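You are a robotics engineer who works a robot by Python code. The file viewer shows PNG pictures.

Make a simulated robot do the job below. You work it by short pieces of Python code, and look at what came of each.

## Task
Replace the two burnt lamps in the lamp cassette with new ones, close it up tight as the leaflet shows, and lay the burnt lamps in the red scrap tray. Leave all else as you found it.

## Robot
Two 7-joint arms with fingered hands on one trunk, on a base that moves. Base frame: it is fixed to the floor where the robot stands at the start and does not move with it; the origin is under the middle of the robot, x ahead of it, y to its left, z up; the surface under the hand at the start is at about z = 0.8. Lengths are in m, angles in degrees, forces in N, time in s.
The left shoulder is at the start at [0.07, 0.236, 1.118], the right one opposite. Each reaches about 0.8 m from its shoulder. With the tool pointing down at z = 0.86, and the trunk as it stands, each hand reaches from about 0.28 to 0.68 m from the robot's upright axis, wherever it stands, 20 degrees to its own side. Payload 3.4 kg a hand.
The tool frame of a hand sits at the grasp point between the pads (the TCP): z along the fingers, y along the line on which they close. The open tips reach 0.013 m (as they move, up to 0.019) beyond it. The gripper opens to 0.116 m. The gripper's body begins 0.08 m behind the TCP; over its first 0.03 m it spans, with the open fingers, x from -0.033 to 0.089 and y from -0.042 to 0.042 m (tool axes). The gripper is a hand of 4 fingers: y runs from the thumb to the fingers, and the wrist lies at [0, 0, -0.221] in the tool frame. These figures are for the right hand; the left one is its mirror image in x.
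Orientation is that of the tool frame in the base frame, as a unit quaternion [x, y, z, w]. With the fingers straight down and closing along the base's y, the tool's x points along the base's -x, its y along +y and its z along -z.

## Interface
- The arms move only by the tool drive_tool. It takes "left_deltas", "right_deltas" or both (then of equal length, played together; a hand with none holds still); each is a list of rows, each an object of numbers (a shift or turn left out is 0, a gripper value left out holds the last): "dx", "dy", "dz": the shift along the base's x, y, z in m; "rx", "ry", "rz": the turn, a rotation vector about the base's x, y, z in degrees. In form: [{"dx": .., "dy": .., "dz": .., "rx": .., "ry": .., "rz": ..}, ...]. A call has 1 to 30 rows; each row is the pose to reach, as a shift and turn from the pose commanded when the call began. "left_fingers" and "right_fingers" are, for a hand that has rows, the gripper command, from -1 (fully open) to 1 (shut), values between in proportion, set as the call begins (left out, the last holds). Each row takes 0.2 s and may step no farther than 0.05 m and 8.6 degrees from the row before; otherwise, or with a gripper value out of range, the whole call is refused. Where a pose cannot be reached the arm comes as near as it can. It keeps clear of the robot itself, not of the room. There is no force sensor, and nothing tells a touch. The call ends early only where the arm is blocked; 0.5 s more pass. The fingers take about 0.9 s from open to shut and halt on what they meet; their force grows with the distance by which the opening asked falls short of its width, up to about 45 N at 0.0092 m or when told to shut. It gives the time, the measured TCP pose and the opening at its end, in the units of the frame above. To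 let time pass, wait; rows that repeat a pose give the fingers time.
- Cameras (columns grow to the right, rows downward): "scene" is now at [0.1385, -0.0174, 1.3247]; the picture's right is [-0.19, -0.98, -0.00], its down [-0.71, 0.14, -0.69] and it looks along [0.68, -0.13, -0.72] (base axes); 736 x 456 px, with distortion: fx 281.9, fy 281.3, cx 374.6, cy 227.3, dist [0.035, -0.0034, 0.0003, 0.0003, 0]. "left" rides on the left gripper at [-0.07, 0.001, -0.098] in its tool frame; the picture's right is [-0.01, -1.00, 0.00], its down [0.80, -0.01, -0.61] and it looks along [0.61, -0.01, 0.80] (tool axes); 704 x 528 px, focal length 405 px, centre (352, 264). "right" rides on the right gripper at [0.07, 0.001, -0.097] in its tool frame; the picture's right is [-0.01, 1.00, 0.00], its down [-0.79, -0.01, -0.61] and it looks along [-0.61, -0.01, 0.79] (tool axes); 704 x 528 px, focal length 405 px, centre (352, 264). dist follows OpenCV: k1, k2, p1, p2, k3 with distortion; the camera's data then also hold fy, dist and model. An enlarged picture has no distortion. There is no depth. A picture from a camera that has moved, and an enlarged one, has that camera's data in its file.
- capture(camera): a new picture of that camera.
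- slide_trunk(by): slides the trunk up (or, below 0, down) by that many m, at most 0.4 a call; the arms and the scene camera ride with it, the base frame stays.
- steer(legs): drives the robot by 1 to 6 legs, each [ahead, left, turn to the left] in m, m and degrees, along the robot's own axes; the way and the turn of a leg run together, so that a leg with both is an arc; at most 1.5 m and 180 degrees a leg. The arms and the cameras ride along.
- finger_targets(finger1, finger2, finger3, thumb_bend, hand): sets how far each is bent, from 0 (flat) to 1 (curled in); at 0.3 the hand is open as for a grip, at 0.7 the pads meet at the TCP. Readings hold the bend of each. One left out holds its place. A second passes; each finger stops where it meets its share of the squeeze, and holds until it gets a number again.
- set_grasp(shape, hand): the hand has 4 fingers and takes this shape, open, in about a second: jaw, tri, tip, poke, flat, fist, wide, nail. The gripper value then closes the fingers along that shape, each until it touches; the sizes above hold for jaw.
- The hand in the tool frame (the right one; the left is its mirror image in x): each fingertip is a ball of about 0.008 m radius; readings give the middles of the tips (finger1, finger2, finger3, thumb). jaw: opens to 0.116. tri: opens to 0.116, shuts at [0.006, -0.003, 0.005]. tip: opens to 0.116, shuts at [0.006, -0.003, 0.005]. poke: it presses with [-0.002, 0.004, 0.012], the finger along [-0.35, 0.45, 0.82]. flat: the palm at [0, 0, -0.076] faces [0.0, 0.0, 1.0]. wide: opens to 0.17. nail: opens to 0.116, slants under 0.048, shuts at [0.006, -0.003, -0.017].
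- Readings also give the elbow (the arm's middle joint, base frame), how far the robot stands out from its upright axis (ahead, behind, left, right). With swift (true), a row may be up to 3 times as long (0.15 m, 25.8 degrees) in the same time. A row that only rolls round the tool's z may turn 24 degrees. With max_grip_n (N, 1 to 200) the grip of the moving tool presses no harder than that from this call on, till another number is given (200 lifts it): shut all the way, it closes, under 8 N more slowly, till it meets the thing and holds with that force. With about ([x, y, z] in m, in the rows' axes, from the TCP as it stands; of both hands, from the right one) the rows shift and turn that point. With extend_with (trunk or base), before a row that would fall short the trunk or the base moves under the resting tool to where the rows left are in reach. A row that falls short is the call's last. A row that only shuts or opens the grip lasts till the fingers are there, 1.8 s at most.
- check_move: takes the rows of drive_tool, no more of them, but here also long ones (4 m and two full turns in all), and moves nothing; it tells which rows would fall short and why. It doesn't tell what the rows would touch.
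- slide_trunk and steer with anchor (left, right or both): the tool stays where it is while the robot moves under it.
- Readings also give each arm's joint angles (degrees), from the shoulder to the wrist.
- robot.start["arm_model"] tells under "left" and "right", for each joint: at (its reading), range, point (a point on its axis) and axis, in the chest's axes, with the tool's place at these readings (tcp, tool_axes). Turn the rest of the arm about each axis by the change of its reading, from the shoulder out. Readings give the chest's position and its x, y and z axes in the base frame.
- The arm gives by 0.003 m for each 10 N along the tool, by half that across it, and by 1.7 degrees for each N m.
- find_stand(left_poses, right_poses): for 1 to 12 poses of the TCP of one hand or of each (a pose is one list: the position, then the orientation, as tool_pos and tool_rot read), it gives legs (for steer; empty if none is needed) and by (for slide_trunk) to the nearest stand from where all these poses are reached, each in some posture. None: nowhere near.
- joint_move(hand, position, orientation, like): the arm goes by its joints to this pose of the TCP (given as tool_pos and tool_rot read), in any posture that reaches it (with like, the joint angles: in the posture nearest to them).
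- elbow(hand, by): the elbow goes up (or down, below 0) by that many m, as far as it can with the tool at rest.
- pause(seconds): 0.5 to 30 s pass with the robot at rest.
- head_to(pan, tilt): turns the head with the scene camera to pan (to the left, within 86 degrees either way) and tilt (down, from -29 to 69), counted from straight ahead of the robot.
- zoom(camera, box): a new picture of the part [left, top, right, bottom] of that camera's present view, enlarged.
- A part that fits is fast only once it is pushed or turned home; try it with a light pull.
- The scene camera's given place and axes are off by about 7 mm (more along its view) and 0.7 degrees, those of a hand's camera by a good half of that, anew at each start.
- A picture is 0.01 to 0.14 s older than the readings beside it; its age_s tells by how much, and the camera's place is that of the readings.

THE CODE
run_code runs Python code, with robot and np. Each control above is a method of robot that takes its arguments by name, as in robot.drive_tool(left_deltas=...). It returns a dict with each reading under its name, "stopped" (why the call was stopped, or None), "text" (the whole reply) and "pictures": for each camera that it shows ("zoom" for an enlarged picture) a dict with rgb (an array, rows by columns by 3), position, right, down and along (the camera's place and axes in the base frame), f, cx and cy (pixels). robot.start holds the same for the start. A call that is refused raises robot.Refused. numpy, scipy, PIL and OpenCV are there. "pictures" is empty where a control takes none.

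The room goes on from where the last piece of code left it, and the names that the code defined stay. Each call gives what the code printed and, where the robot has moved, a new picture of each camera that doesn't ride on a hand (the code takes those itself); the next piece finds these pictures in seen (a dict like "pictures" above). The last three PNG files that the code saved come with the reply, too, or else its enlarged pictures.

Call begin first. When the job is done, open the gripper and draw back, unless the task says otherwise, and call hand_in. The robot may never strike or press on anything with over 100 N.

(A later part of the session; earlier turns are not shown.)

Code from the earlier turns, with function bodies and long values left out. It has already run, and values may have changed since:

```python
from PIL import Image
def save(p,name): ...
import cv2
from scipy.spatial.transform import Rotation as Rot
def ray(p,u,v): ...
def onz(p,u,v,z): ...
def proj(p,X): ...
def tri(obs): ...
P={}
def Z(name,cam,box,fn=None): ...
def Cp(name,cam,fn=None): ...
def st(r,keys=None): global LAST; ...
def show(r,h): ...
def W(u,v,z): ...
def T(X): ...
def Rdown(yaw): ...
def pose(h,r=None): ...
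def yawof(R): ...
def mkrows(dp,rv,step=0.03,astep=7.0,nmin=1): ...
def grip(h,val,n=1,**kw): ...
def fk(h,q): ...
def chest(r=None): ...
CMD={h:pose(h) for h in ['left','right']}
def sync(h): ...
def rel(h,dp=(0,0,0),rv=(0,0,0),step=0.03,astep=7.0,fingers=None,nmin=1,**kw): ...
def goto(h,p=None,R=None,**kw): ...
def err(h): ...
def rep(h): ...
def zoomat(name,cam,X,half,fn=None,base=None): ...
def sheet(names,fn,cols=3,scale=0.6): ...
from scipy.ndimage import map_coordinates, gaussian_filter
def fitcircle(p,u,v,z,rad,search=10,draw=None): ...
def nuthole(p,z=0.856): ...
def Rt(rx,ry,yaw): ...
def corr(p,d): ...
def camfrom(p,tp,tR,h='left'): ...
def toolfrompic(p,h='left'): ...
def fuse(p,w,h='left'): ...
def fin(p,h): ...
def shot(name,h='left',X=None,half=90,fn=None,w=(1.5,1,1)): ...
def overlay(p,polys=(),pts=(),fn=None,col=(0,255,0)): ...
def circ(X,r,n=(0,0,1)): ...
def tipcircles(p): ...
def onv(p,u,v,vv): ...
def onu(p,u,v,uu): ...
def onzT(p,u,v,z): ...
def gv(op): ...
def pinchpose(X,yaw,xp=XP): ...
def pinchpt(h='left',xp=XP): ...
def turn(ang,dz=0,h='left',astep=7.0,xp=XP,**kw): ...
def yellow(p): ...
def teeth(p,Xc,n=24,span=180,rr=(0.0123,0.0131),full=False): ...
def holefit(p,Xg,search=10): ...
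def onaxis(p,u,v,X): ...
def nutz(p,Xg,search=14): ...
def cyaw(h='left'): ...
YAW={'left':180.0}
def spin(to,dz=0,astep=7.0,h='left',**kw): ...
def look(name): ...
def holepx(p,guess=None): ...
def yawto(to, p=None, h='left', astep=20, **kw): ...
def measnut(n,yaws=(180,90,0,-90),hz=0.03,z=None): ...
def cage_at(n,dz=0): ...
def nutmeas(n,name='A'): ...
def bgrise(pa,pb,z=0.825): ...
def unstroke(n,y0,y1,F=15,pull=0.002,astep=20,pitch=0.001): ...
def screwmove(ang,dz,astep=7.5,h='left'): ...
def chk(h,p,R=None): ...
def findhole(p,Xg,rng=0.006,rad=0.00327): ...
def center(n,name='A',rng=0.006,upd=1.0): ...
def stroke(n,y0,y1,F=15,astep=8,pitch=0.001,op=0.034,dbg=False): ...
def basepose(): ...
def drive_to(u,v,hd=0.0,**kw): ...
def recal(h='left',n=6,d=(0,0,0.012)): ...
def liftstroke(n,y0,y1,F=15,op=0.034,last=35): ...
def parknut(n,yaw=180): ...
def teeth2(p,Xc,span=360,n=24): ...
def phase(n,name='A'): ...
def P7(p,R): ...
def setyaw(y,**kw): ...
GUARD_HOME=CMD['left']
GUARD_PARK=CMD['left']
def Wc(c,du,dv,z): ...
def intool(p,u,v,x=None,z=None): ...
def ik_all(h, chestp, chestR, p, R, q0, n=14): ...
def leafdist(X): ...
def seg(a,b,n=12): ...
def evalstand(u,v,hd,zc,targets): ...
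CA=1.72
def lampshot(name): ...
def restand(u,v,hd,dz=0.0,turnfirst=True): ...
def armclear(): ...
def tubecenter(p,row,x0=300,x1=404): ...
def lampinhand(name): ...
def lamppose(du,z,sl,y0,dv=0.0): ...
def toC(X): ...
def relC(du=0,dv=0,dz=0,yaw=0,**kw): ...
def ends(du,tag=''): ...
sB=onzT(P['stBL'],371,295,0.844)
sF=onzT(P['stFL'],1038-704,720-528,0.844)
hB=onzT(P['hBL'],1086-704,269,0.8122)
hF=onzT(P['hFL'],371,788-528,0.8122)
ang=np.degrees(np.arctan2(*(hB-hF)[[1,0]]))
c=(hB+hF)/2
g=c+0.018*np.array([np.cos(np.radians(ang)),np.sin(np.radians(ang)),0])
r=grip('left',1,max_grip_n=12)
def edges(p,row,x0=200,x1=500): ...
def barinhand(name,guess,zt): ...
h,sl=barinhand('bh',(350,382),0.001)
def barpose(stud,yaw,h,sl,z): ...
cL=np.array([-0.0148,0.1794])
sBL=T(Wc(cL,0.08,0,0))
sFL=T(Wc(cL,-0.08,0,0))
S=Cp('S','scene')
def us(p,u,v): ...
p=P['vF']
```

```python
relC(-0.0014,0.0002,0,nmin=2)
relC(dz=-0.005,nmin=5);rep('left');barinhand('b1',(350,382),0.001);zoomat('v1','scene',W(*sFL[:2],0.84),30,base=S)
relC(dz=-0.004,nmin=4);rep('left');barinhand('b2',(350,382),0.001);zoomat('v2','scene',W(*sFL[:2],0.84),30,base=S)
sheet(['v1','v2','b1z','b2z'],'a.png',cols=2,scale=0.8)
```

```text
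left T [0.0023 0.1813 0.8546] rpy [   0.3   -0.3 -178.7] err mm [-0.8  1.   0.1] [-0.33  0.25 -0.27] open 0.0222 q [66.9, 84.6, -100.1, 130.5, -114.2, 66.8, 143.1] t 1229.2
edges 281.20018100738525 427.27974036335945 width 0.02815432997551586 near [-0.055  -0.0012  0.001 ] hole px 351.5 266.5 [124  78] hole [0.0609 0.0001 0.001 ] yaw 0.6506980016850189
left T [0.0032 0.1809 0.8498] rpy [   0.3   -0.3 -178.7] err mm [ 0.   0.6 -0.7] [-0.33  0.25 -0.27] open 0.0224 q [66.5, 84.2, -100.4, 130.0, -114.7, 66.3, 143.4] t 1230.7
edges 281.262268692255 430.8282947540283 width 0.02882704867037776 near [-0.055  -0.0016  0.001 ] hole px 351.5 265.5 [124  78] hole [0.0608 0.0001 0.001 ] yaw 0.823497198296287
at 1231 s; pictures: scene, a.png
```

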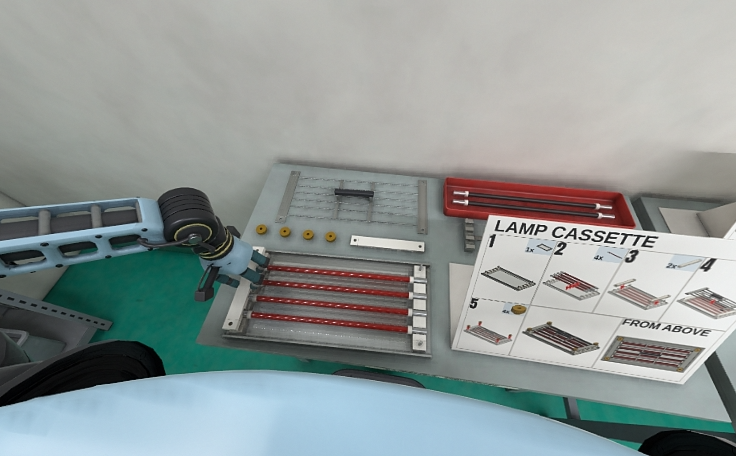

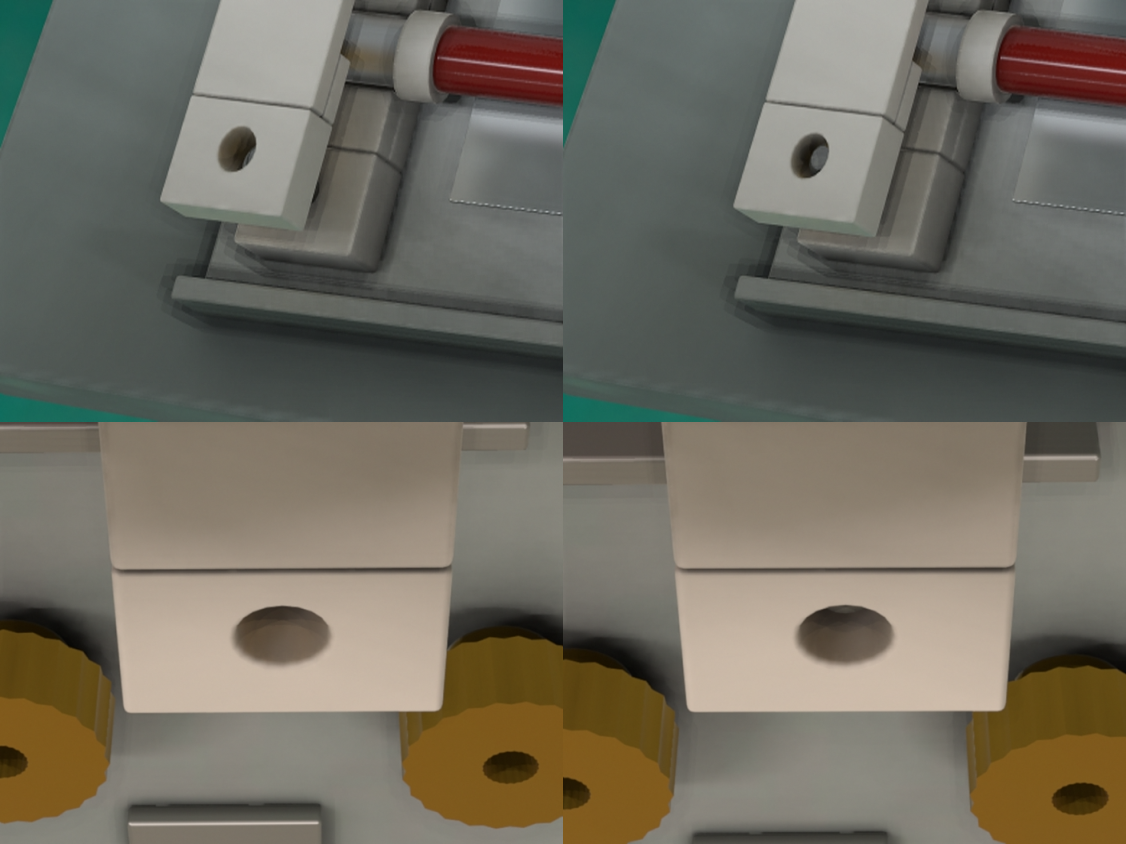

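```python
goto('left',np.r_[CMD['left'][0][:2],0.837],step=0.003);shot('A');rep('left')
goto('left',np.r_[CMD['left'][0][:2],0.8312],step=0.002);shot('B');rep('left')
grip('left',gv(0.04));shot('C');rel('left',(0,0,0.05),step=0.01)
zoomat('v2','scene',W(*sFL[:2],0.83),40,base=S)
goto('left',W(0.02,0.2,0.90));setyaw(90+CA);goto('left',W(-0.012,0.235,0.885),Rt(-25,0,90+CA),fingers=-1)
shot('seatL',X=W(-0.015,0.19,0.82),half=280,fn='b.png')
sheet(['A','B','C','v2'],'a.png',cols=2,scale=0.7)
```

```text
left T [0.0027 0.1808 0.8358] rpy [   0.3   -0.3 -178.6] err mm [-0.5  0.6 -1.2] [-0.33  0.25 -0.15] open 0.0225 q [64.9, 82.7, -101.2, 128.1, -116.3, 64.4, 143.9] t 1232.1
left T [0.0024 0.181  0.833 ] rpy [   0.3   -0.  -178.6] err mm [-0.8  0.7  1.8] [-0.34  0.02 -0.15] open 0.0225 q [71.0, 82.0, -108.1, 127.6, -116.5, 63.1, 144.6] t 1233.2
at 1240 s; pictures: scene, b.png, a.png
```

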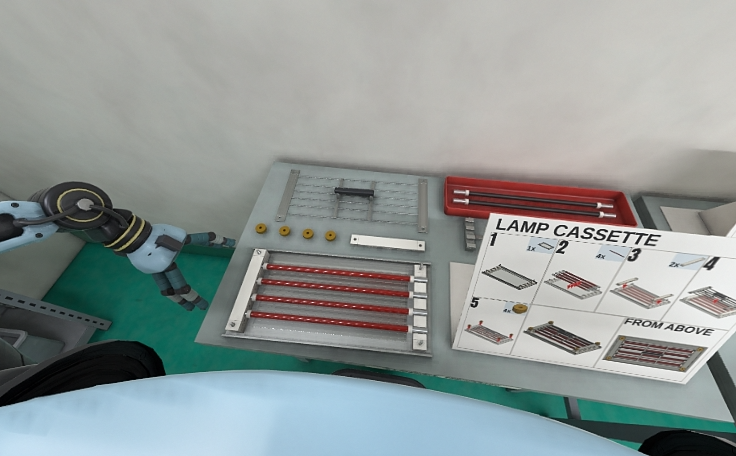

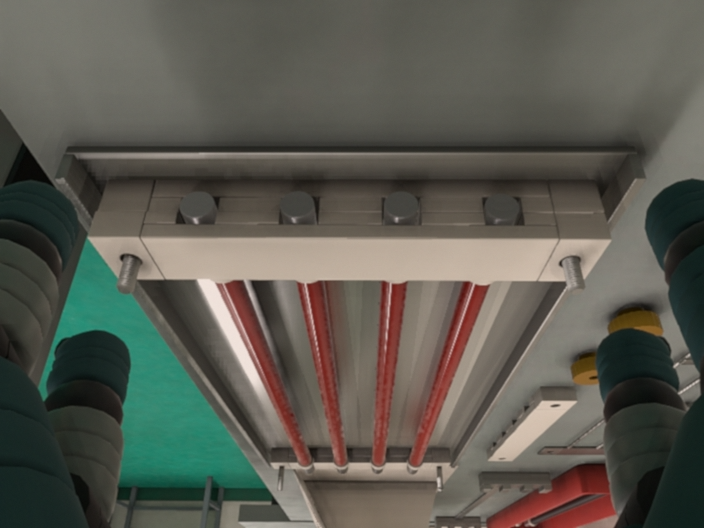

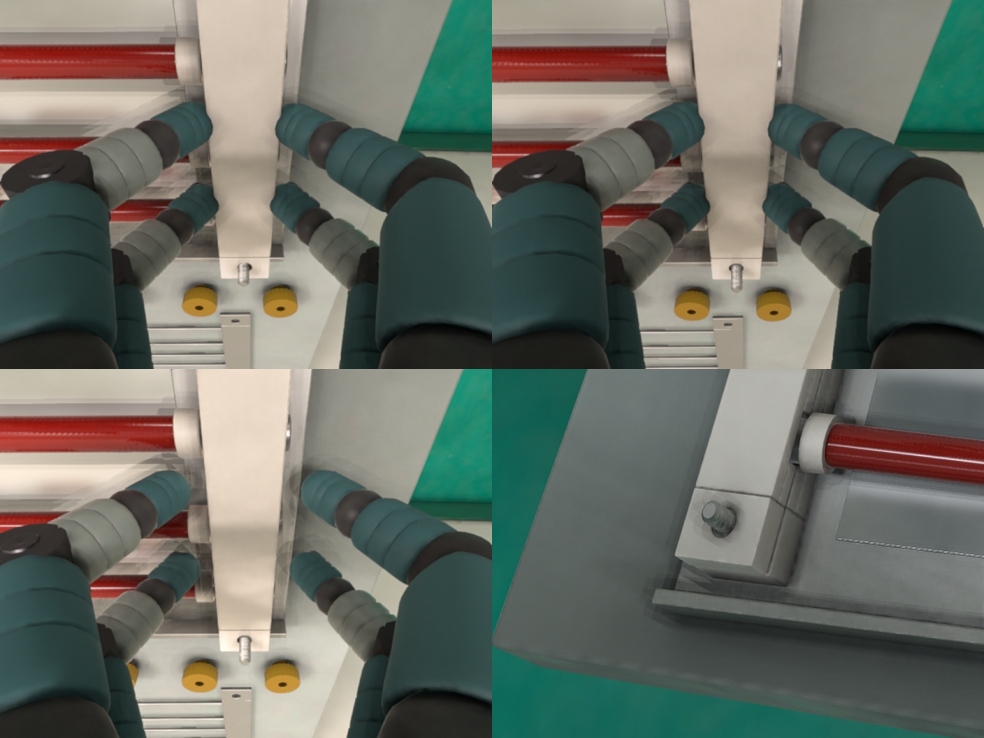

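```python
goto('left',W(0.0,0.2,0.91),Rdown(90+CA),fingers=gv(0.04));goto('left',W(0.02,-0.09,0.90));setyaw(CA);recal(n=6)
goto('left',W(0.055,-0.187,0.88),Rdown(CA),step=0.02);shot('stBR',X=W(0.076,-0.188,0.84),half=70)
goto('left',W(-0.08,-0.185,0.875),step=0.02);shot('stFR',X=W(-0.084,-0.193,0.84),half=70);rep('left')
goto('left',W(0.02,-0.10,0.89));setyaw(90+CA)
goto('left',W(0.138,-0.185,0.86));shot('hR',X=W(0.1405,-0.188,0.812),half=70)
goto('left',W(0.138,-0.05,0.86));shot('hL',X=W(0.136,-0.028,0.812),half=70);rep('left')
sheet(['stBR','stFR','hR','hL'],'a.png',cols=2,scale=1.0)
```

```text
recal [-0.3  0.1 -0.2] [ 0.19  0.06 -0.18] [0.7 0.9 0.5]
left T [-0.0821 -0.1849  0.8743] rpy [-0.3 -0.2  2. ] err mm [-2.1  0.1 -0.7] [-0.24 -0.21  0.23] open 0.0386 q [72.2, 4.0, -103.4, 115.4, -112.7, 84.9, 27.2] t 1255.2
left T [ 0.1371 -0.051   0.8611] rpy [-0.  -0.2 91.7] err mm [-0.9 -1.   1.1] [ 0.16 -0.01  0.01] open 0.0386 q [69.3, 29.1, -90.5, 95.2, -109.3, 81.3, 70.2] t 1262.3
at 1262 s; pictures: scene, a.png
```

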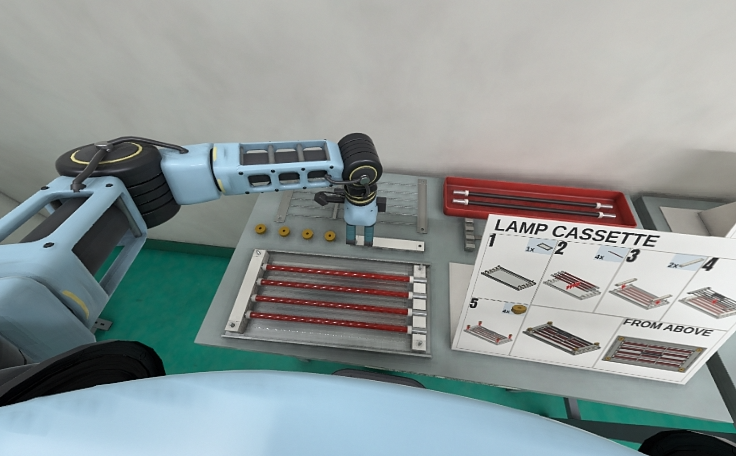

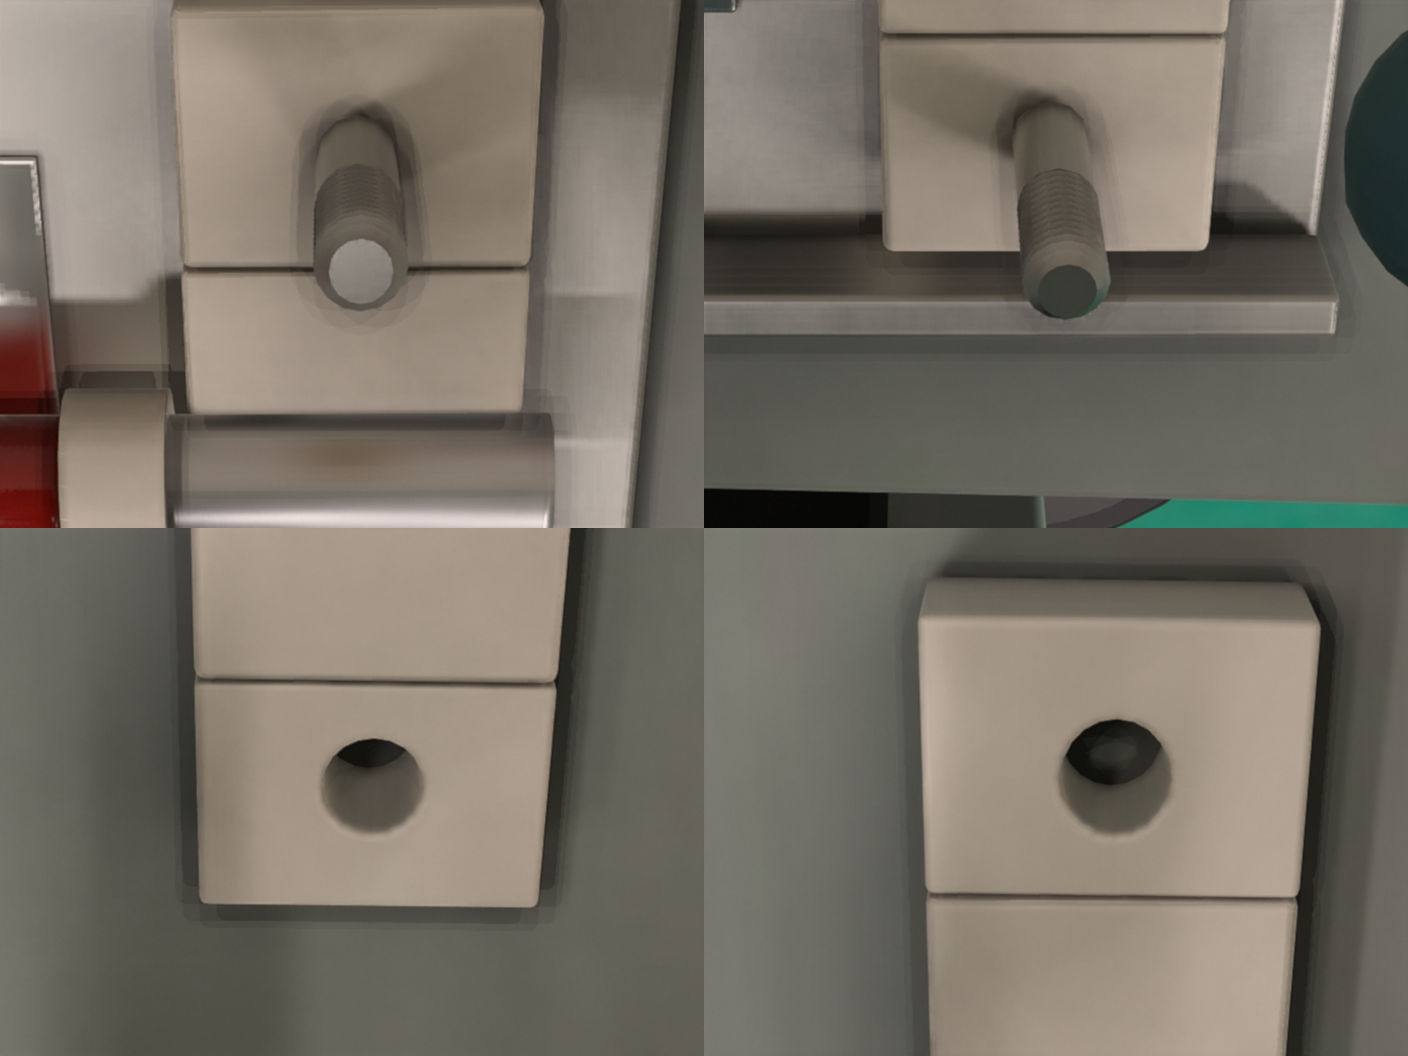

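```python
sB=onzT(P['stBR'],361,271,0.844);sF=onzT(P['stFR'],1067-704,291,0.844)
print('stud tips',sB,sF,'bases',onzT(P['stBR'],358,157,0.818),onzT(P['stFR'],1050-704,137,0.818))
hR=onzT(P['hR'],372,787-528,0.8122);hL=onzT(P['hL'],1115-704,779-528,0.8122);print('holes',hR,hL,np.linalg.norm(hR-hL))
ang=np.degrees(np.arctan2(*(hL-hR)[[1,0]]));c=(hL+hR)/2;print(ang,c,np.degrees(np.arctan2(*(sB-sF)[[1,0]])))
g=c+0.018*np.array([np.cos(np.radians(ang)),np.sin(np.radians(ang)),0])
goto('left',W(g[0],g[1],0.85),Rdown(ang),fingers=gv(0.035));YAW['left']=ang
goto('left',W(g[0],g[1],0.825),step=0.01);goto('left',W(g[0],g[1],0.8132),step=0.003);rep('left');shot('A')
r=grip('left',1,max_grip_n=12);print(r['left_fingertips'],r['left_opening']);shot('B')
rel('left',(0,0,0.008),nmin=3);shot('C');rel('left',(0,0,0.06),step=0.01);shot('D');rep('left');print(LAST['left_fingertips'])
sheet(['A','B','D','rb3'],'a.png',cols=2,scale=0.9)
```

```text
stud tips [ 0.0767 -0.1884  0.844 ] [-0.0837 -0.1937  0.844 ] bases [ 0.0765 -0.1885  0.818 ] [-0.0842 -0.1936  0.818 ]
holes [ 0.1421 -0.1877  0.8122] [ 0.14   -0.0271  0.8122] 0.16059986583347638
90.71651810861823 [ 0.1411 -0.1074  0.8122] 1.8791782831562236
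left T [ 0.1413 -0.0893  0.8144] rpy [-0.3 -0.4 90.9] err mm [0.5 0.1 1.2] [ 0.39 -0.27  0.21] open 0.0355 q [65.4, 19.3, -93.0, 83.5, -112.8, 76.9, 69.3] t 1265.7
[[-0.0189, 0.0188, 0.0046], [0.019, 0.0191, 0.004], [0.0197, -0.0181, 0.004], [-0.0196, -0.0178, 0.004]] 0.0234
left T [ 0.1424 -0.0892  0.8816] rpy [-0.3 -0.4 90.9] err mm [1.5 0.2 0.4] [ 0.39 -0.27  0.21] open 0.0233 q [70.9, 21.8, -89.1, 90.6, -108.3, 84.3, 71.4] t 1270.2
[[-0.0189, 0.0188, 0.0046], [0.019, 0.0191, 0.004], [0.0197, -0.0181, 0.004], [-0.0196, -0.0178, 0.004]]
at 1270 s; pictures: scene, a.png
```

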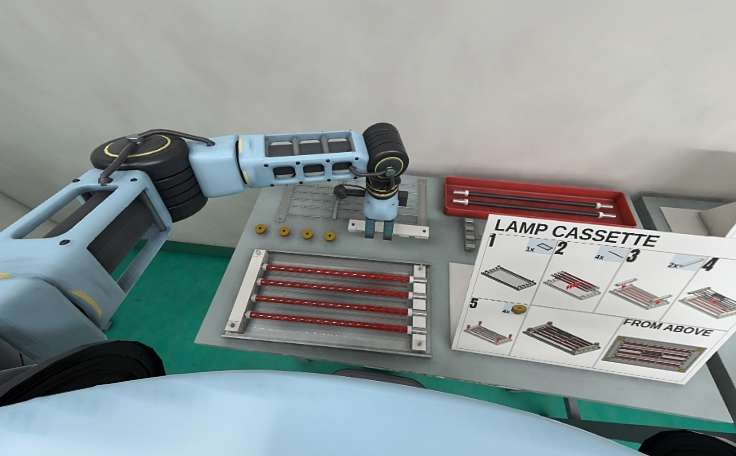

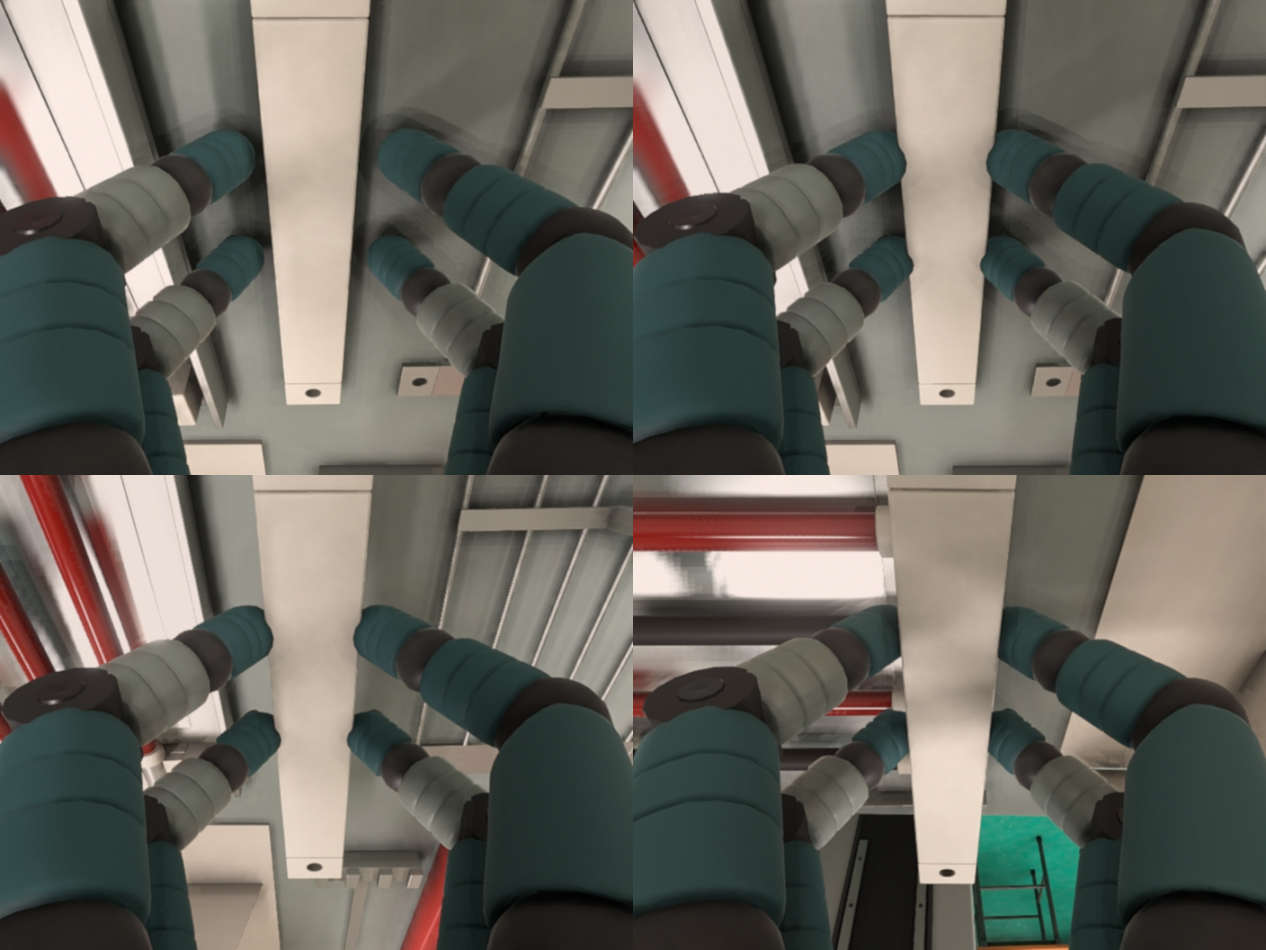

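```python
def barinhand2(name,zt):
    p=shot(name);a,b=edges(p,30,265,435);n=(intool(p,a,30,z=zt)+intool(p,b,30,z=zt))/2;w=intool(p,a,30,z=zt)-intool(p,b,30,z=zt)
    g=cv2.cvtColor(np.asarray(p['rgb']).astype(np.uint8),cv2.COLOR_RGB2GRAY).astype(float)
    col=g[:40,320:380].mean(1);j=np.argmin(col);row=j+0.5*(col[j-1]-col[j+1])/(col[j-1]-2*col[j]+col[j+1]);s=intool(p,350,row,z=zt)
    z=Z(name+'z','left',[290,391,410,481]);fin(z,'left')
    g=gaussian_filter(cv2.cvtColor(np.asarray(z['rgb']).astype(np.uint8),cv2.COLOR_RGB2GRAY).astype(float),1.5)
    sub=g[215:315,280:420];thr=np.percentile(sub,90)*0.75;m=(sub<thr).astype(np.uint8)
    k,lab,stt,cen=cv2.connectedComponentsWithStats(m);j=1+np.argmax(stt[1:,4]);u=280+stt[j,0]+stt[j,2]/2-0.5;v=215+stt[j,1]+stt[j,3]/2-0.5
    h=intool(z,u,v,z=zt);sl=(h[1]-n[1])/(h[0]-n[0]);print('edges',round(a,1),round(b,1),'width %.4f'%w[1],'near',n,'seam row %.1f'%row,s,'hole px',u,v,stt[j,2:4],'hole',h,'yaw %.2f'%np.degrees(sl));return s,h,sl
s,h,sl=barinhand2('bh',0.0018)
goto('left',W(0.03,-0.08,0.885),step=0.02);setyaw(CA,astep=7)
cR=np.array([-0.0038,-0.1908]);sBR=T(Wc(cR,0.08,0,0));sFR=T(Wc(cR,-0.08,0,0))
s,h,sl=barinhand2('bh',0.0018)
hx=np.array([s[0]+0.149,h[1]]);print(hx)
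goto('left',*barpose(sFR,CA,hx,sl,0.872),step=0.015);goto('left',*barpose(sFR,CA,hx,sl,0.8600),step=0.005);rep('left');YAW['left']=CA
S=Cp('S','scene');zoomat('vF','scene',W(*sFR[:2],0.845),30,'a.png',base=S);shot('A',fn='b.png')
```

```text
edges 283.1 412.1 width 0.0258 near [-0.0512  0.0001  0.0018] seam row 17.5 [-0.0533 -0.0004  0.0018] hole px 350.5 262.5 [106  56] hole [0.098  0.0003 0.0018] yaw 0.08
edges 284.0 412.6 width 0.0257 near [-0.0512 -0.      0.0018] seam row 17.4 [-0.0533 -0.0004  0.0018] hole px 350.0 264.5 [105  58] hole [0.0983 0.0004 0.0018] yaw 0.15
[0.0957 0.0004]
left T [ 0.0127 -0.1897  0.861 ] rpy [-0.1  0.1  1.8] err mm [0.8 0.7 1. ] [-0.11  0.12 -0.04] open 0.022 q [72.9, 6.2, -101.2, 99.5, -109.2, 80.4, 9.3] t 1278.5
at 1279 s; pictures: scene, a.png, b.png
```

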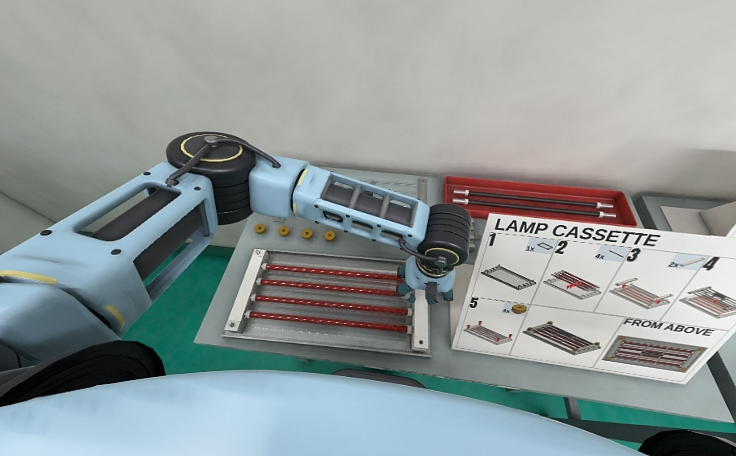

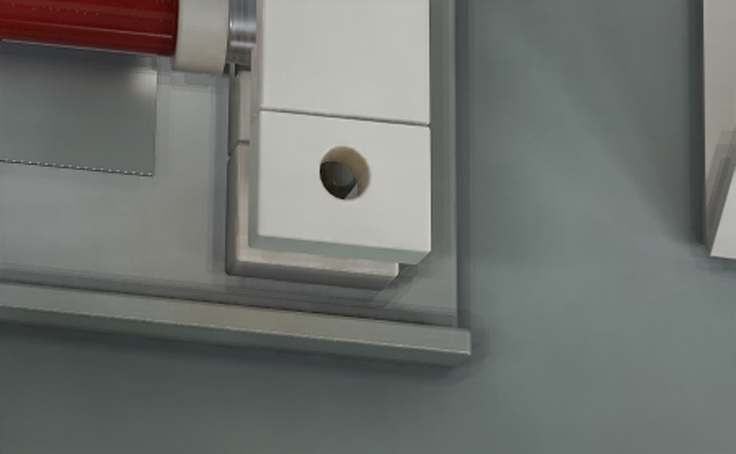

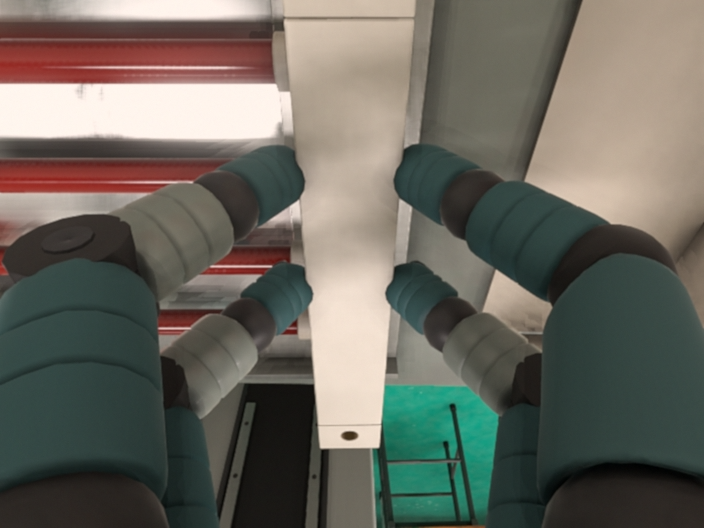

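```python
p=P['vF']
for zt in (0.858,0.859):
    print(zt,[ (toC(onz(p,*a,zt))-toC(onz(p,*b,0.818)))[:2]*1000 for a,b in [((258,236),(237,260)),((430,250),(397,274)),((260,110),(238,141))]])
print('hole-stud',(toC(onz(p,345,173,0.8585))-toC(onz(p,338,181,0.844)))[:2]*1000)
```

```text
0.858 [array([-2.9294,  1.2121]), array([-2.7884,  1.052 ]), array([-2.9829,  1.0117])]
0.859 [array([-3.1004,  1.324 ]), array([-2.9602,  1.2097]), array([-3.1861,  1.1234])]
hole-stud [-1.4697  0.8889]
at 1279 s; pictures: none, as the robot has not moved
```

```python
relC(0.0024,-0.0007,0,0.05,nmin=2);zoomat('v0','scene',W(*sFR[:2],0.84),30,base=S)
relC(dz=-0.005,nmin=5);rep('left');barinhand2('b1',0.0018);zoomat('v1','scene',W(*sFR[:2],0.84),30,base=S)
relC(dz=-0.004,nmin=4);rep('left');barinhand2('b2',0.0018);zoomat('v2','scene',W(*sFR[:2],0.84),30,base=S)
sheet(['v0','v1','v2','b1','b2','b2z'],'a.png',cols=3,scale=0.65)
```

```text
left T [ 0.0148 -0.191   0.8551] rpy [-0.1  0.1  1.8] err mm [0.5 0.1 0.1] [-0.11  0.12 -0.09] open 0.0229 q [72.5, 5.5, -101.6, 98.1, -109.4, 79.8, 8.6] t 1280.7
edges 283.6 425.9 width 0.0285 near [-0.0512 -0.0013  0.0018] seam row 18.0 [-0.0532 -0.0004  0.0018] hole px 346.5 257.0 [104  57] hole [0.0973 0.0006 0.0018] yaw 0.75
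left T [ 0.0151 -0.1914  0.8513] rpy [-0.1  0.1  1.8] err mm [ 0.8 -0.3  0.3] [-0.11  0.12 -0.09] open 0.0229 q [72.2, 5.5, -101.9, 97.8, -109.7, 79.4, 8.5] t 1281.9
edges 283.6 412.7 width 0.0258 near [-0.0512 -0.      0.0018] seam row 18.1 [-0.0532 -0.0004  0.0018] hole px 347.5 255.5 [104  56] hole [0.0971 0.0005 0.0018] yaw 0.21
at 1282 s; pictures: scene, a.png
```

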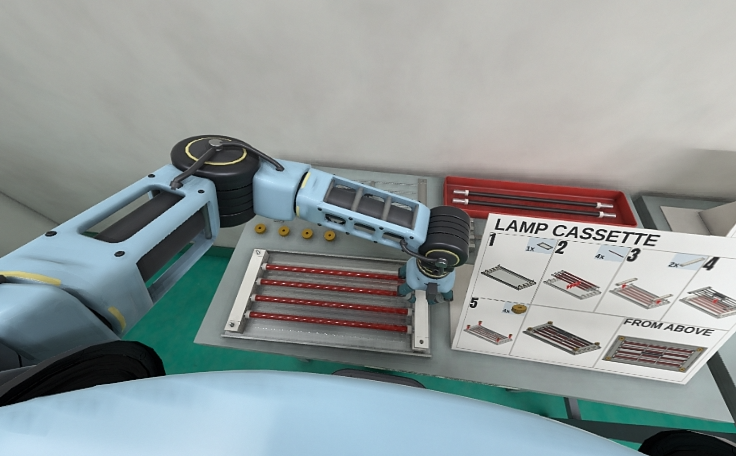

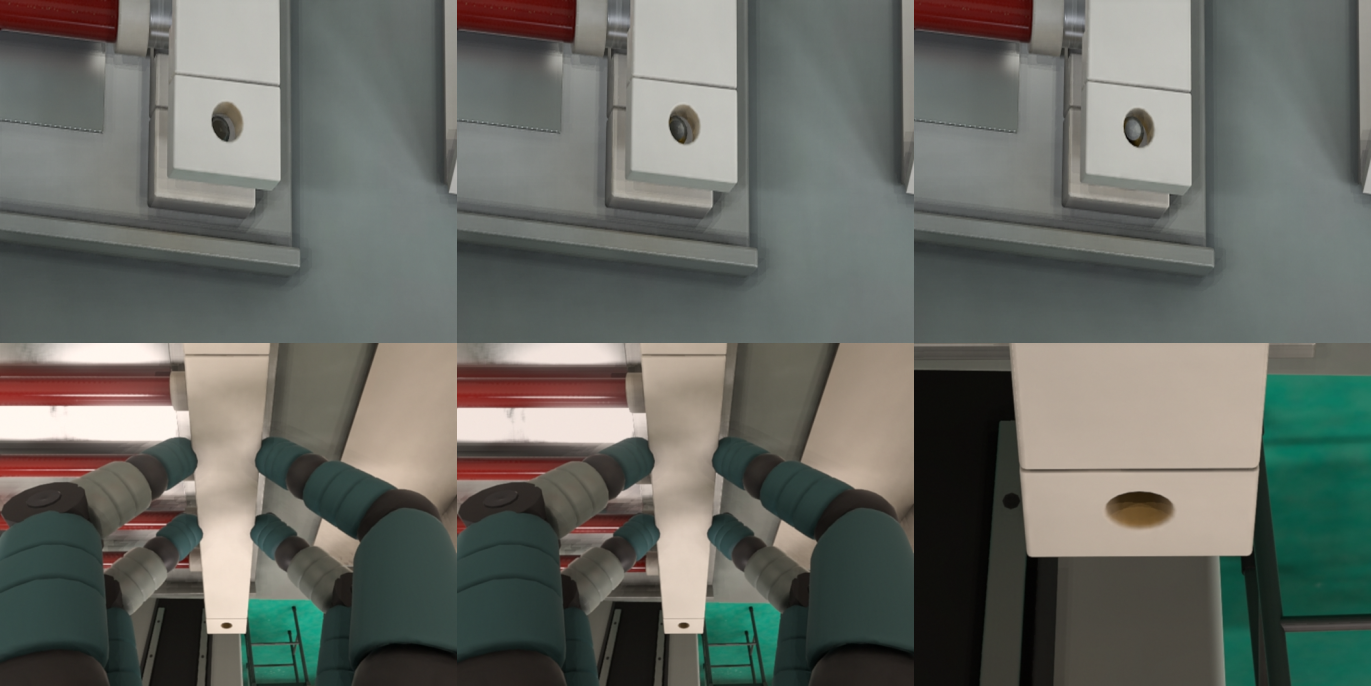

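```python
goto('left',np.r_[CMD['left'][0][:2],0.838],step=0.003);barinhand2('A',0.0018);rep('left')
goto('left',np.r_[CMD['left'][0][:2],0.8315],step=0.002);shot('B');rep('left')
grip('left',gv(0.038));shot('C');rel('left',(0,0,0.05),step=0.01)
zoomat('v2','scene',W(*sFR[:2],0.83),40,base=S)
goto('left',W(0.0,-0.09,0.90));setyaw(90+CA);goto('left',W(-0.006,-0.08,0.875),Rt(-20,0,90+CA),fingers=-1)
shot('seatR',X=W(-0.004,-0.18,0.82),half=220,fn='b.png')
sheet(['A','B','C','v2'],'a.png',cols=2,scale=0.7)
```

```text
edges 283.3 412.0 width 0.0257 near [-0.0512  0.0001  0.0018] seam row 18.2 [-0.0532 -0.0004  0.0018] hole px 348.0 270.5 [125  88] hole [0.0991 0.0005 0.0018] yaw 0.16
left T [ 0.0148 -0.1902  0.8394] rpy [-0.1  0.1  1.8] err mm [0.5 0.9 1.4] [-0.11  0.12 -0.09] open 0.0231 q [71.0, 5.3, -103.0, 96.5, -110.8, 78.1, 8.2] t 1283.3
left T [ 0.0134 -0.1919  0.8337] rpy [-0.1  0.1  1.8] err mm [-0.9 -0.8  2.2] [-0.11  0.12 -0.09] open 0.0231 q [70.6, 5.0, -103.4, 95.8, -111.2, 77.6, 8.0] t 1284.3
at 1292 s; pictures: scene, b.png, a.png
```

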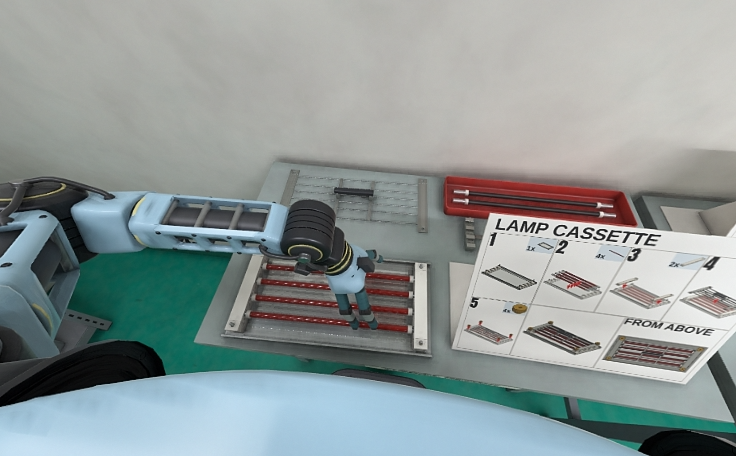

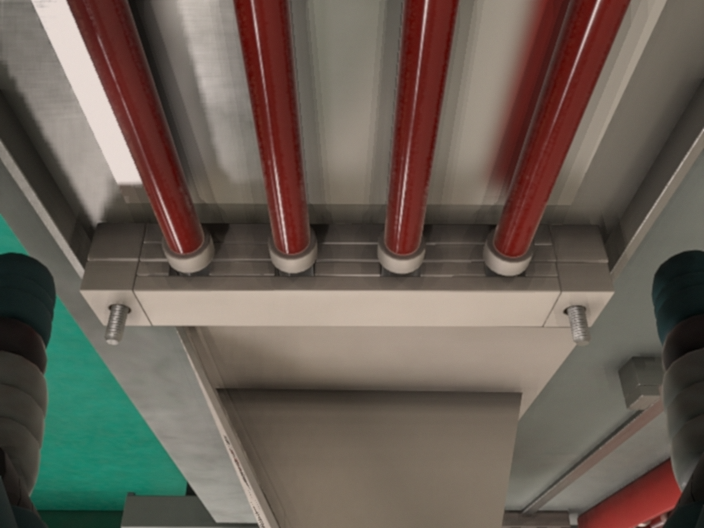

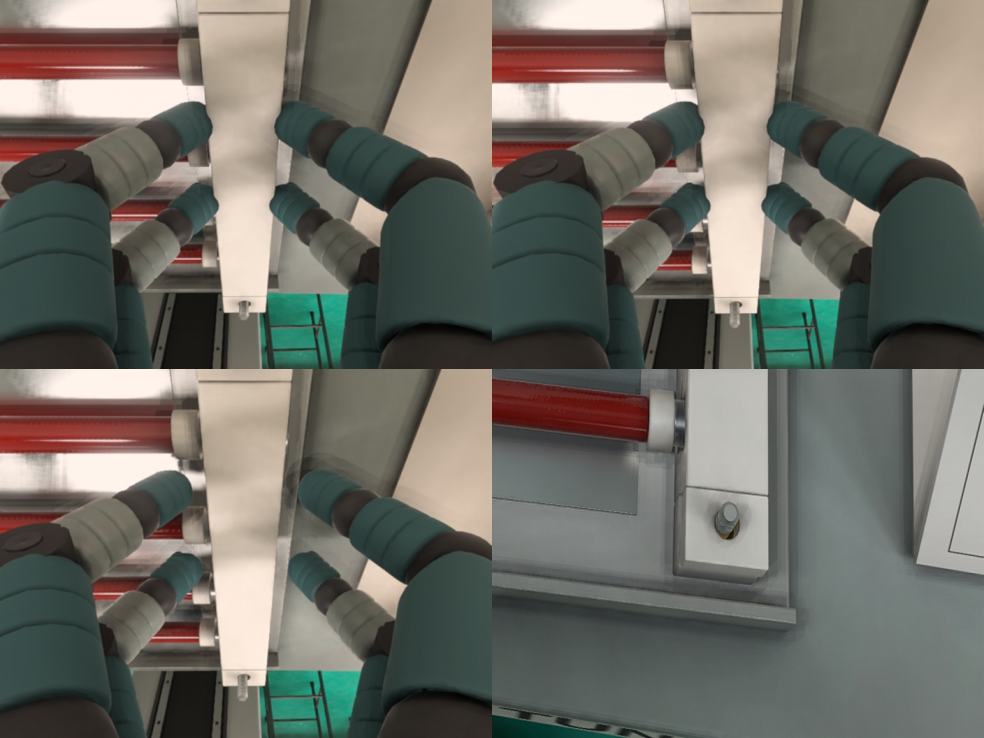

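```python
goto('left',W(0.05,-0.03,0.91),Rdown(90+CA),fingers=gv(0.04));goto('left',GUARD_PARK[0]+[0,0,0.04],GUARD_PARK[1]);recal(n=6)
goto('left',GUARD_PARK[0]+[0,0,0.0005],GUARD_PARK[1],step=0.01);rep('left');shot('A')
a=P['A']['rgb'].astype(float);b=P['gd6']['rgb'].astype(float)
ga=a.mean(2);gb=b.mean(2);Image.fromarray(np.stack([ga,gb,gb],-1).astype(np.uint8)).save('a.png')
```

```text
recal [-0.8  0.1 -0.2] [ 0.17 -0.16  0.34] [0.7 0.7 0.3]
left T [ 0.2685 -0.0055  0.8395] rpy [ 0.1 -0.2 91.4] err mm [ 0.5 -0.5  0. ] [ 0.17  0.15 -0.27] open 0.0403 q [70.9, 15.4, -87.6, 51.8, -103.2, 76.5, 39.7] t 1301.5
at 1302 s; pictures: scene, a.png
```

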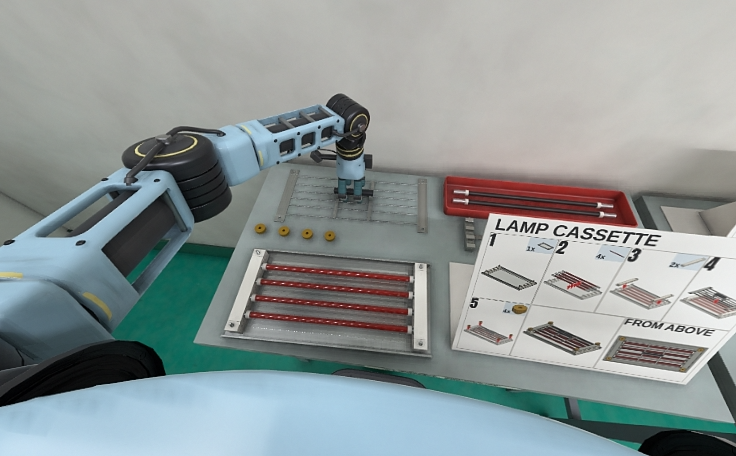

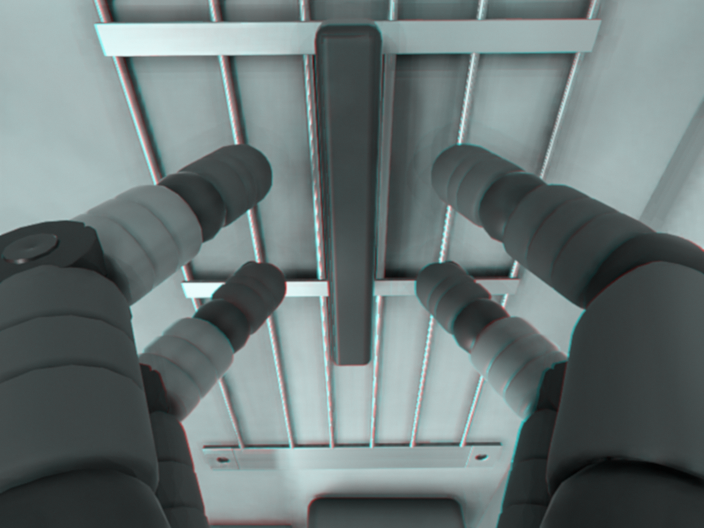

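```python
r=grip('left',1,max_grip_n=25);print(r['left_fingertips'])
rel('left',(0,0,0.01),nmin=3);goto('left',np.r_[CMD['left'][0][:2],0.91],step=0.015);shot('G1')
goto('left',np.r_[GUARD_HOME[0][:2],0.91],GUARD_HOME[1],step=0.02);recal(n=4,d=(0,0,-0.008))
goto('left',GUARD_HOME[0]+[0,0,0.0185],GUARD_HOME[1],step=0.006);rep('left');shot('G2')
STUD={'FL':sFL,'BL':sBL,'FR':sFR,'BR':sBR}
def corners(tag=''):
    S=Cp('S','scene')
    for k in ['BL','BR','FL','FR']: zoomat('c'+k+tag,'scene',W(*STUD[k][:2],0.845),22,base=S)
    ims=[np.asarray(P['c'+k+tag]['rgb'])[:450,:730] for k in ['BL','BR','FL','FR']]
    Image.fromarray(np.vstack([np.hstack(ims[:2]),np.hstack(ims[2:])]).astype(np.uint8)).save('a.png')
corners()
ga=P['G2']['rgb'].astype(float).mean(2);gb=P['gd2']['rgb'].astype(float).mean(2);Image.fromarray(np.stack([ga,gb,gb],-1).astype(np.uint8)).save('b.png')
```

```text
[[-0.0189, 0.0122, 0.0038], [0.0202, 0.0127, 0.0045], [0.0192, -0.0108, 0.0039], [-0.019, -0.0104, 0.0038]]
recal [1.5 0.4 0.8] [ 0.04  0.15 -0.19] [1.2 0.7 0.7]
left T [-0.0094 -0.0039  0.8887] rpy [ 0.2 -0.1 91.6] err mm [0.1 1.1 0.7] [ 0.1   0.24 -0.11] open 0.0096 q [67.3, 48.3, -94.3, 133.5, -115.5, 85.4, 89.0] t 1315.1
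at 1315 s; pictures: scene, a.png, b.png
```

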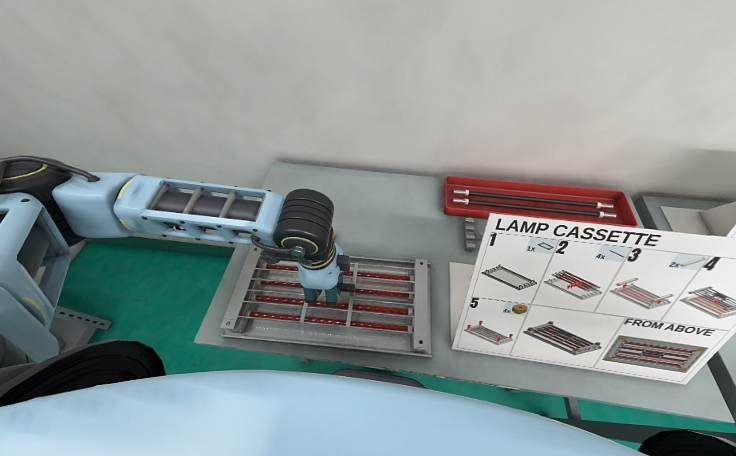

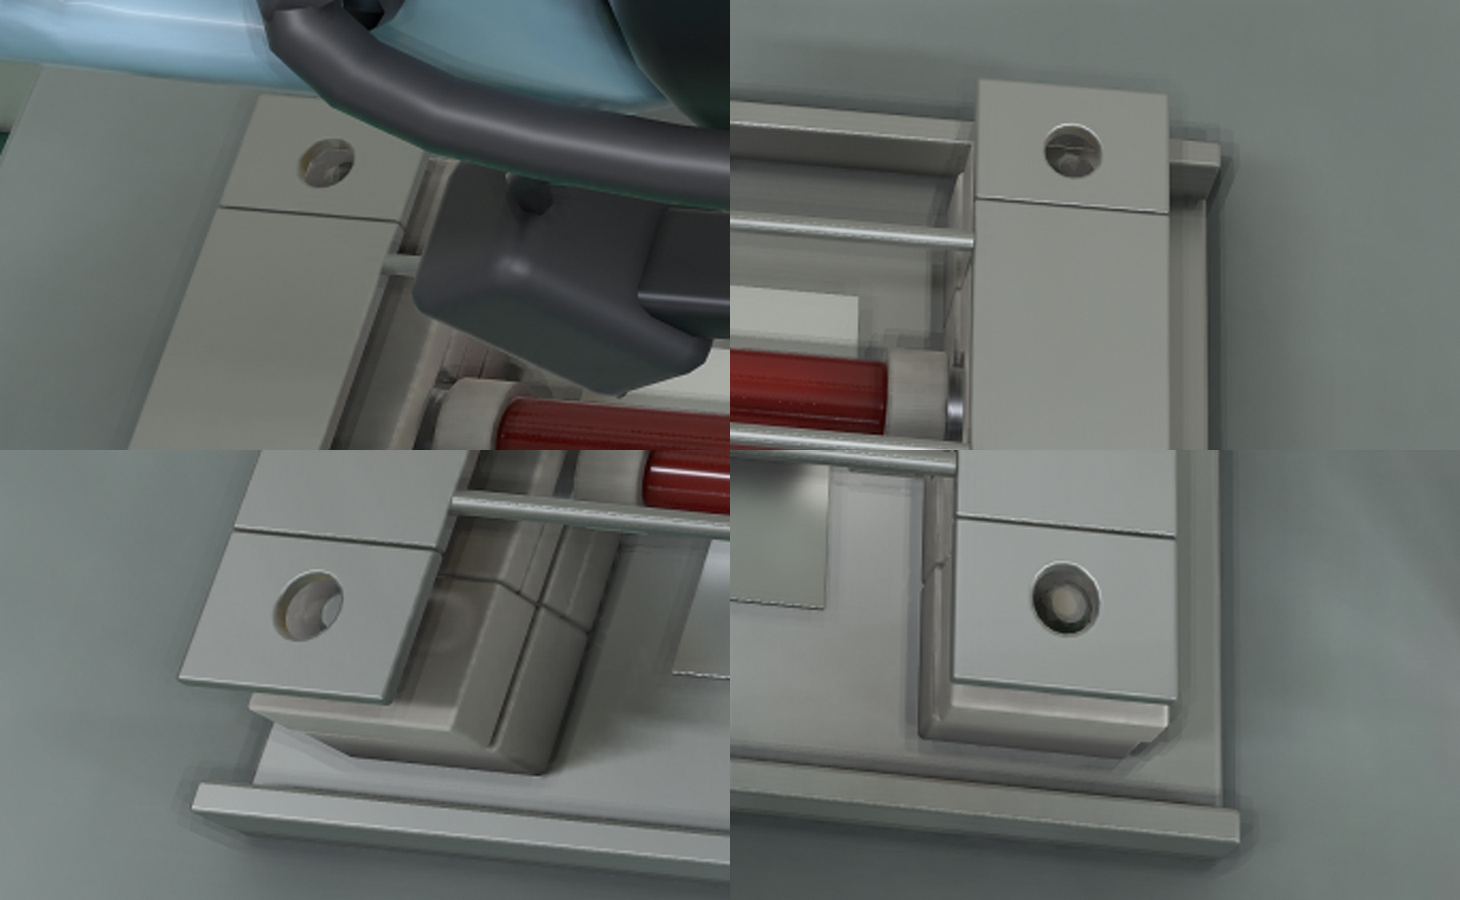

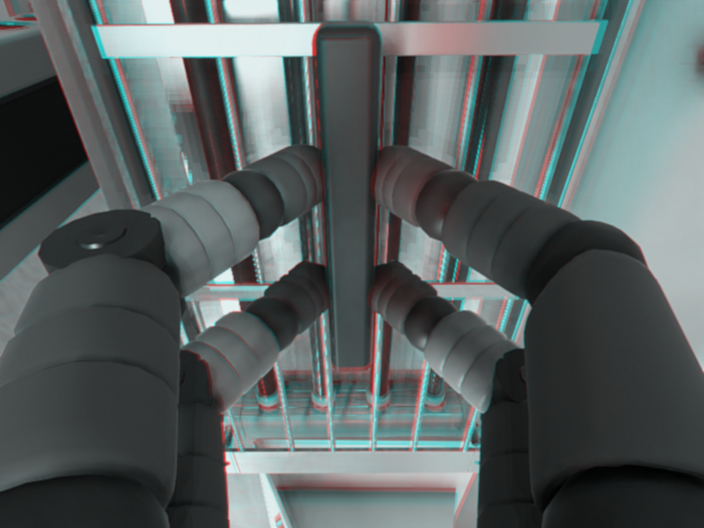

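```python
for k,hh,ss in [('BL',(326,163),(347,178)),('BR',(343,151),(340,166)),('FL',(308,155),(339,161)),('FR',(336,148),(335,153))]:
    p=P['c'+k];print(k,[((toC(onz(p,*hh,z))-toC(onz(p,*ss,0.844)))[:2]*1000).round(1) for z in (0.8495,0.851,0.8525)])
p=P['cFL'];print('FL corner',[((toC(onz(p,385,249,z))-toC(onz(p,455,279,0.8302)))[:2]*1000).round(1) for z in (0.8495,0.851,0.8525)])
```

```text
BL [array([-0.6,  0.8]), array([-1.3,  0.1]), array([-2. , -0.7])]
BR [array([-0.3,  0.4]), array([-1. ,  0.6]), array([-1.7,  0.8])]
FL [array([-0.7,  1.2]), array([-1. ,  0.4]), array([-1.3, -0.4])]
FR [array([-0.5,  0.6]), array([-0.8,  0.8]), array([-1.,  1.])]
FL corner [array([-0.7,  0.3]), array([-0.9, -0.4]), array([-1.2, -1.2])]
at 1315 s; pictures: none, as the robot has not moved
```

```python
relC(0.0008,-0.0005,0,nmin=2);relC(dz=-0.008,nmin=8);rep('left');corners();shot('G3',fn='b.png')
```

```text
left T [-0.0094 -0.0059  0.8793] rpy [ 0.1  0.1 91.4] err mm [-0.7 -0.4 -0.7] [-0.08  0.09 -0.27] open 0.0096 q [66.5, 47.8, -94.9, 132.5, -116.7, 84.7, 88.9] t 1317.6
at 1318 s; pictures: scene, a.png, b.png
```

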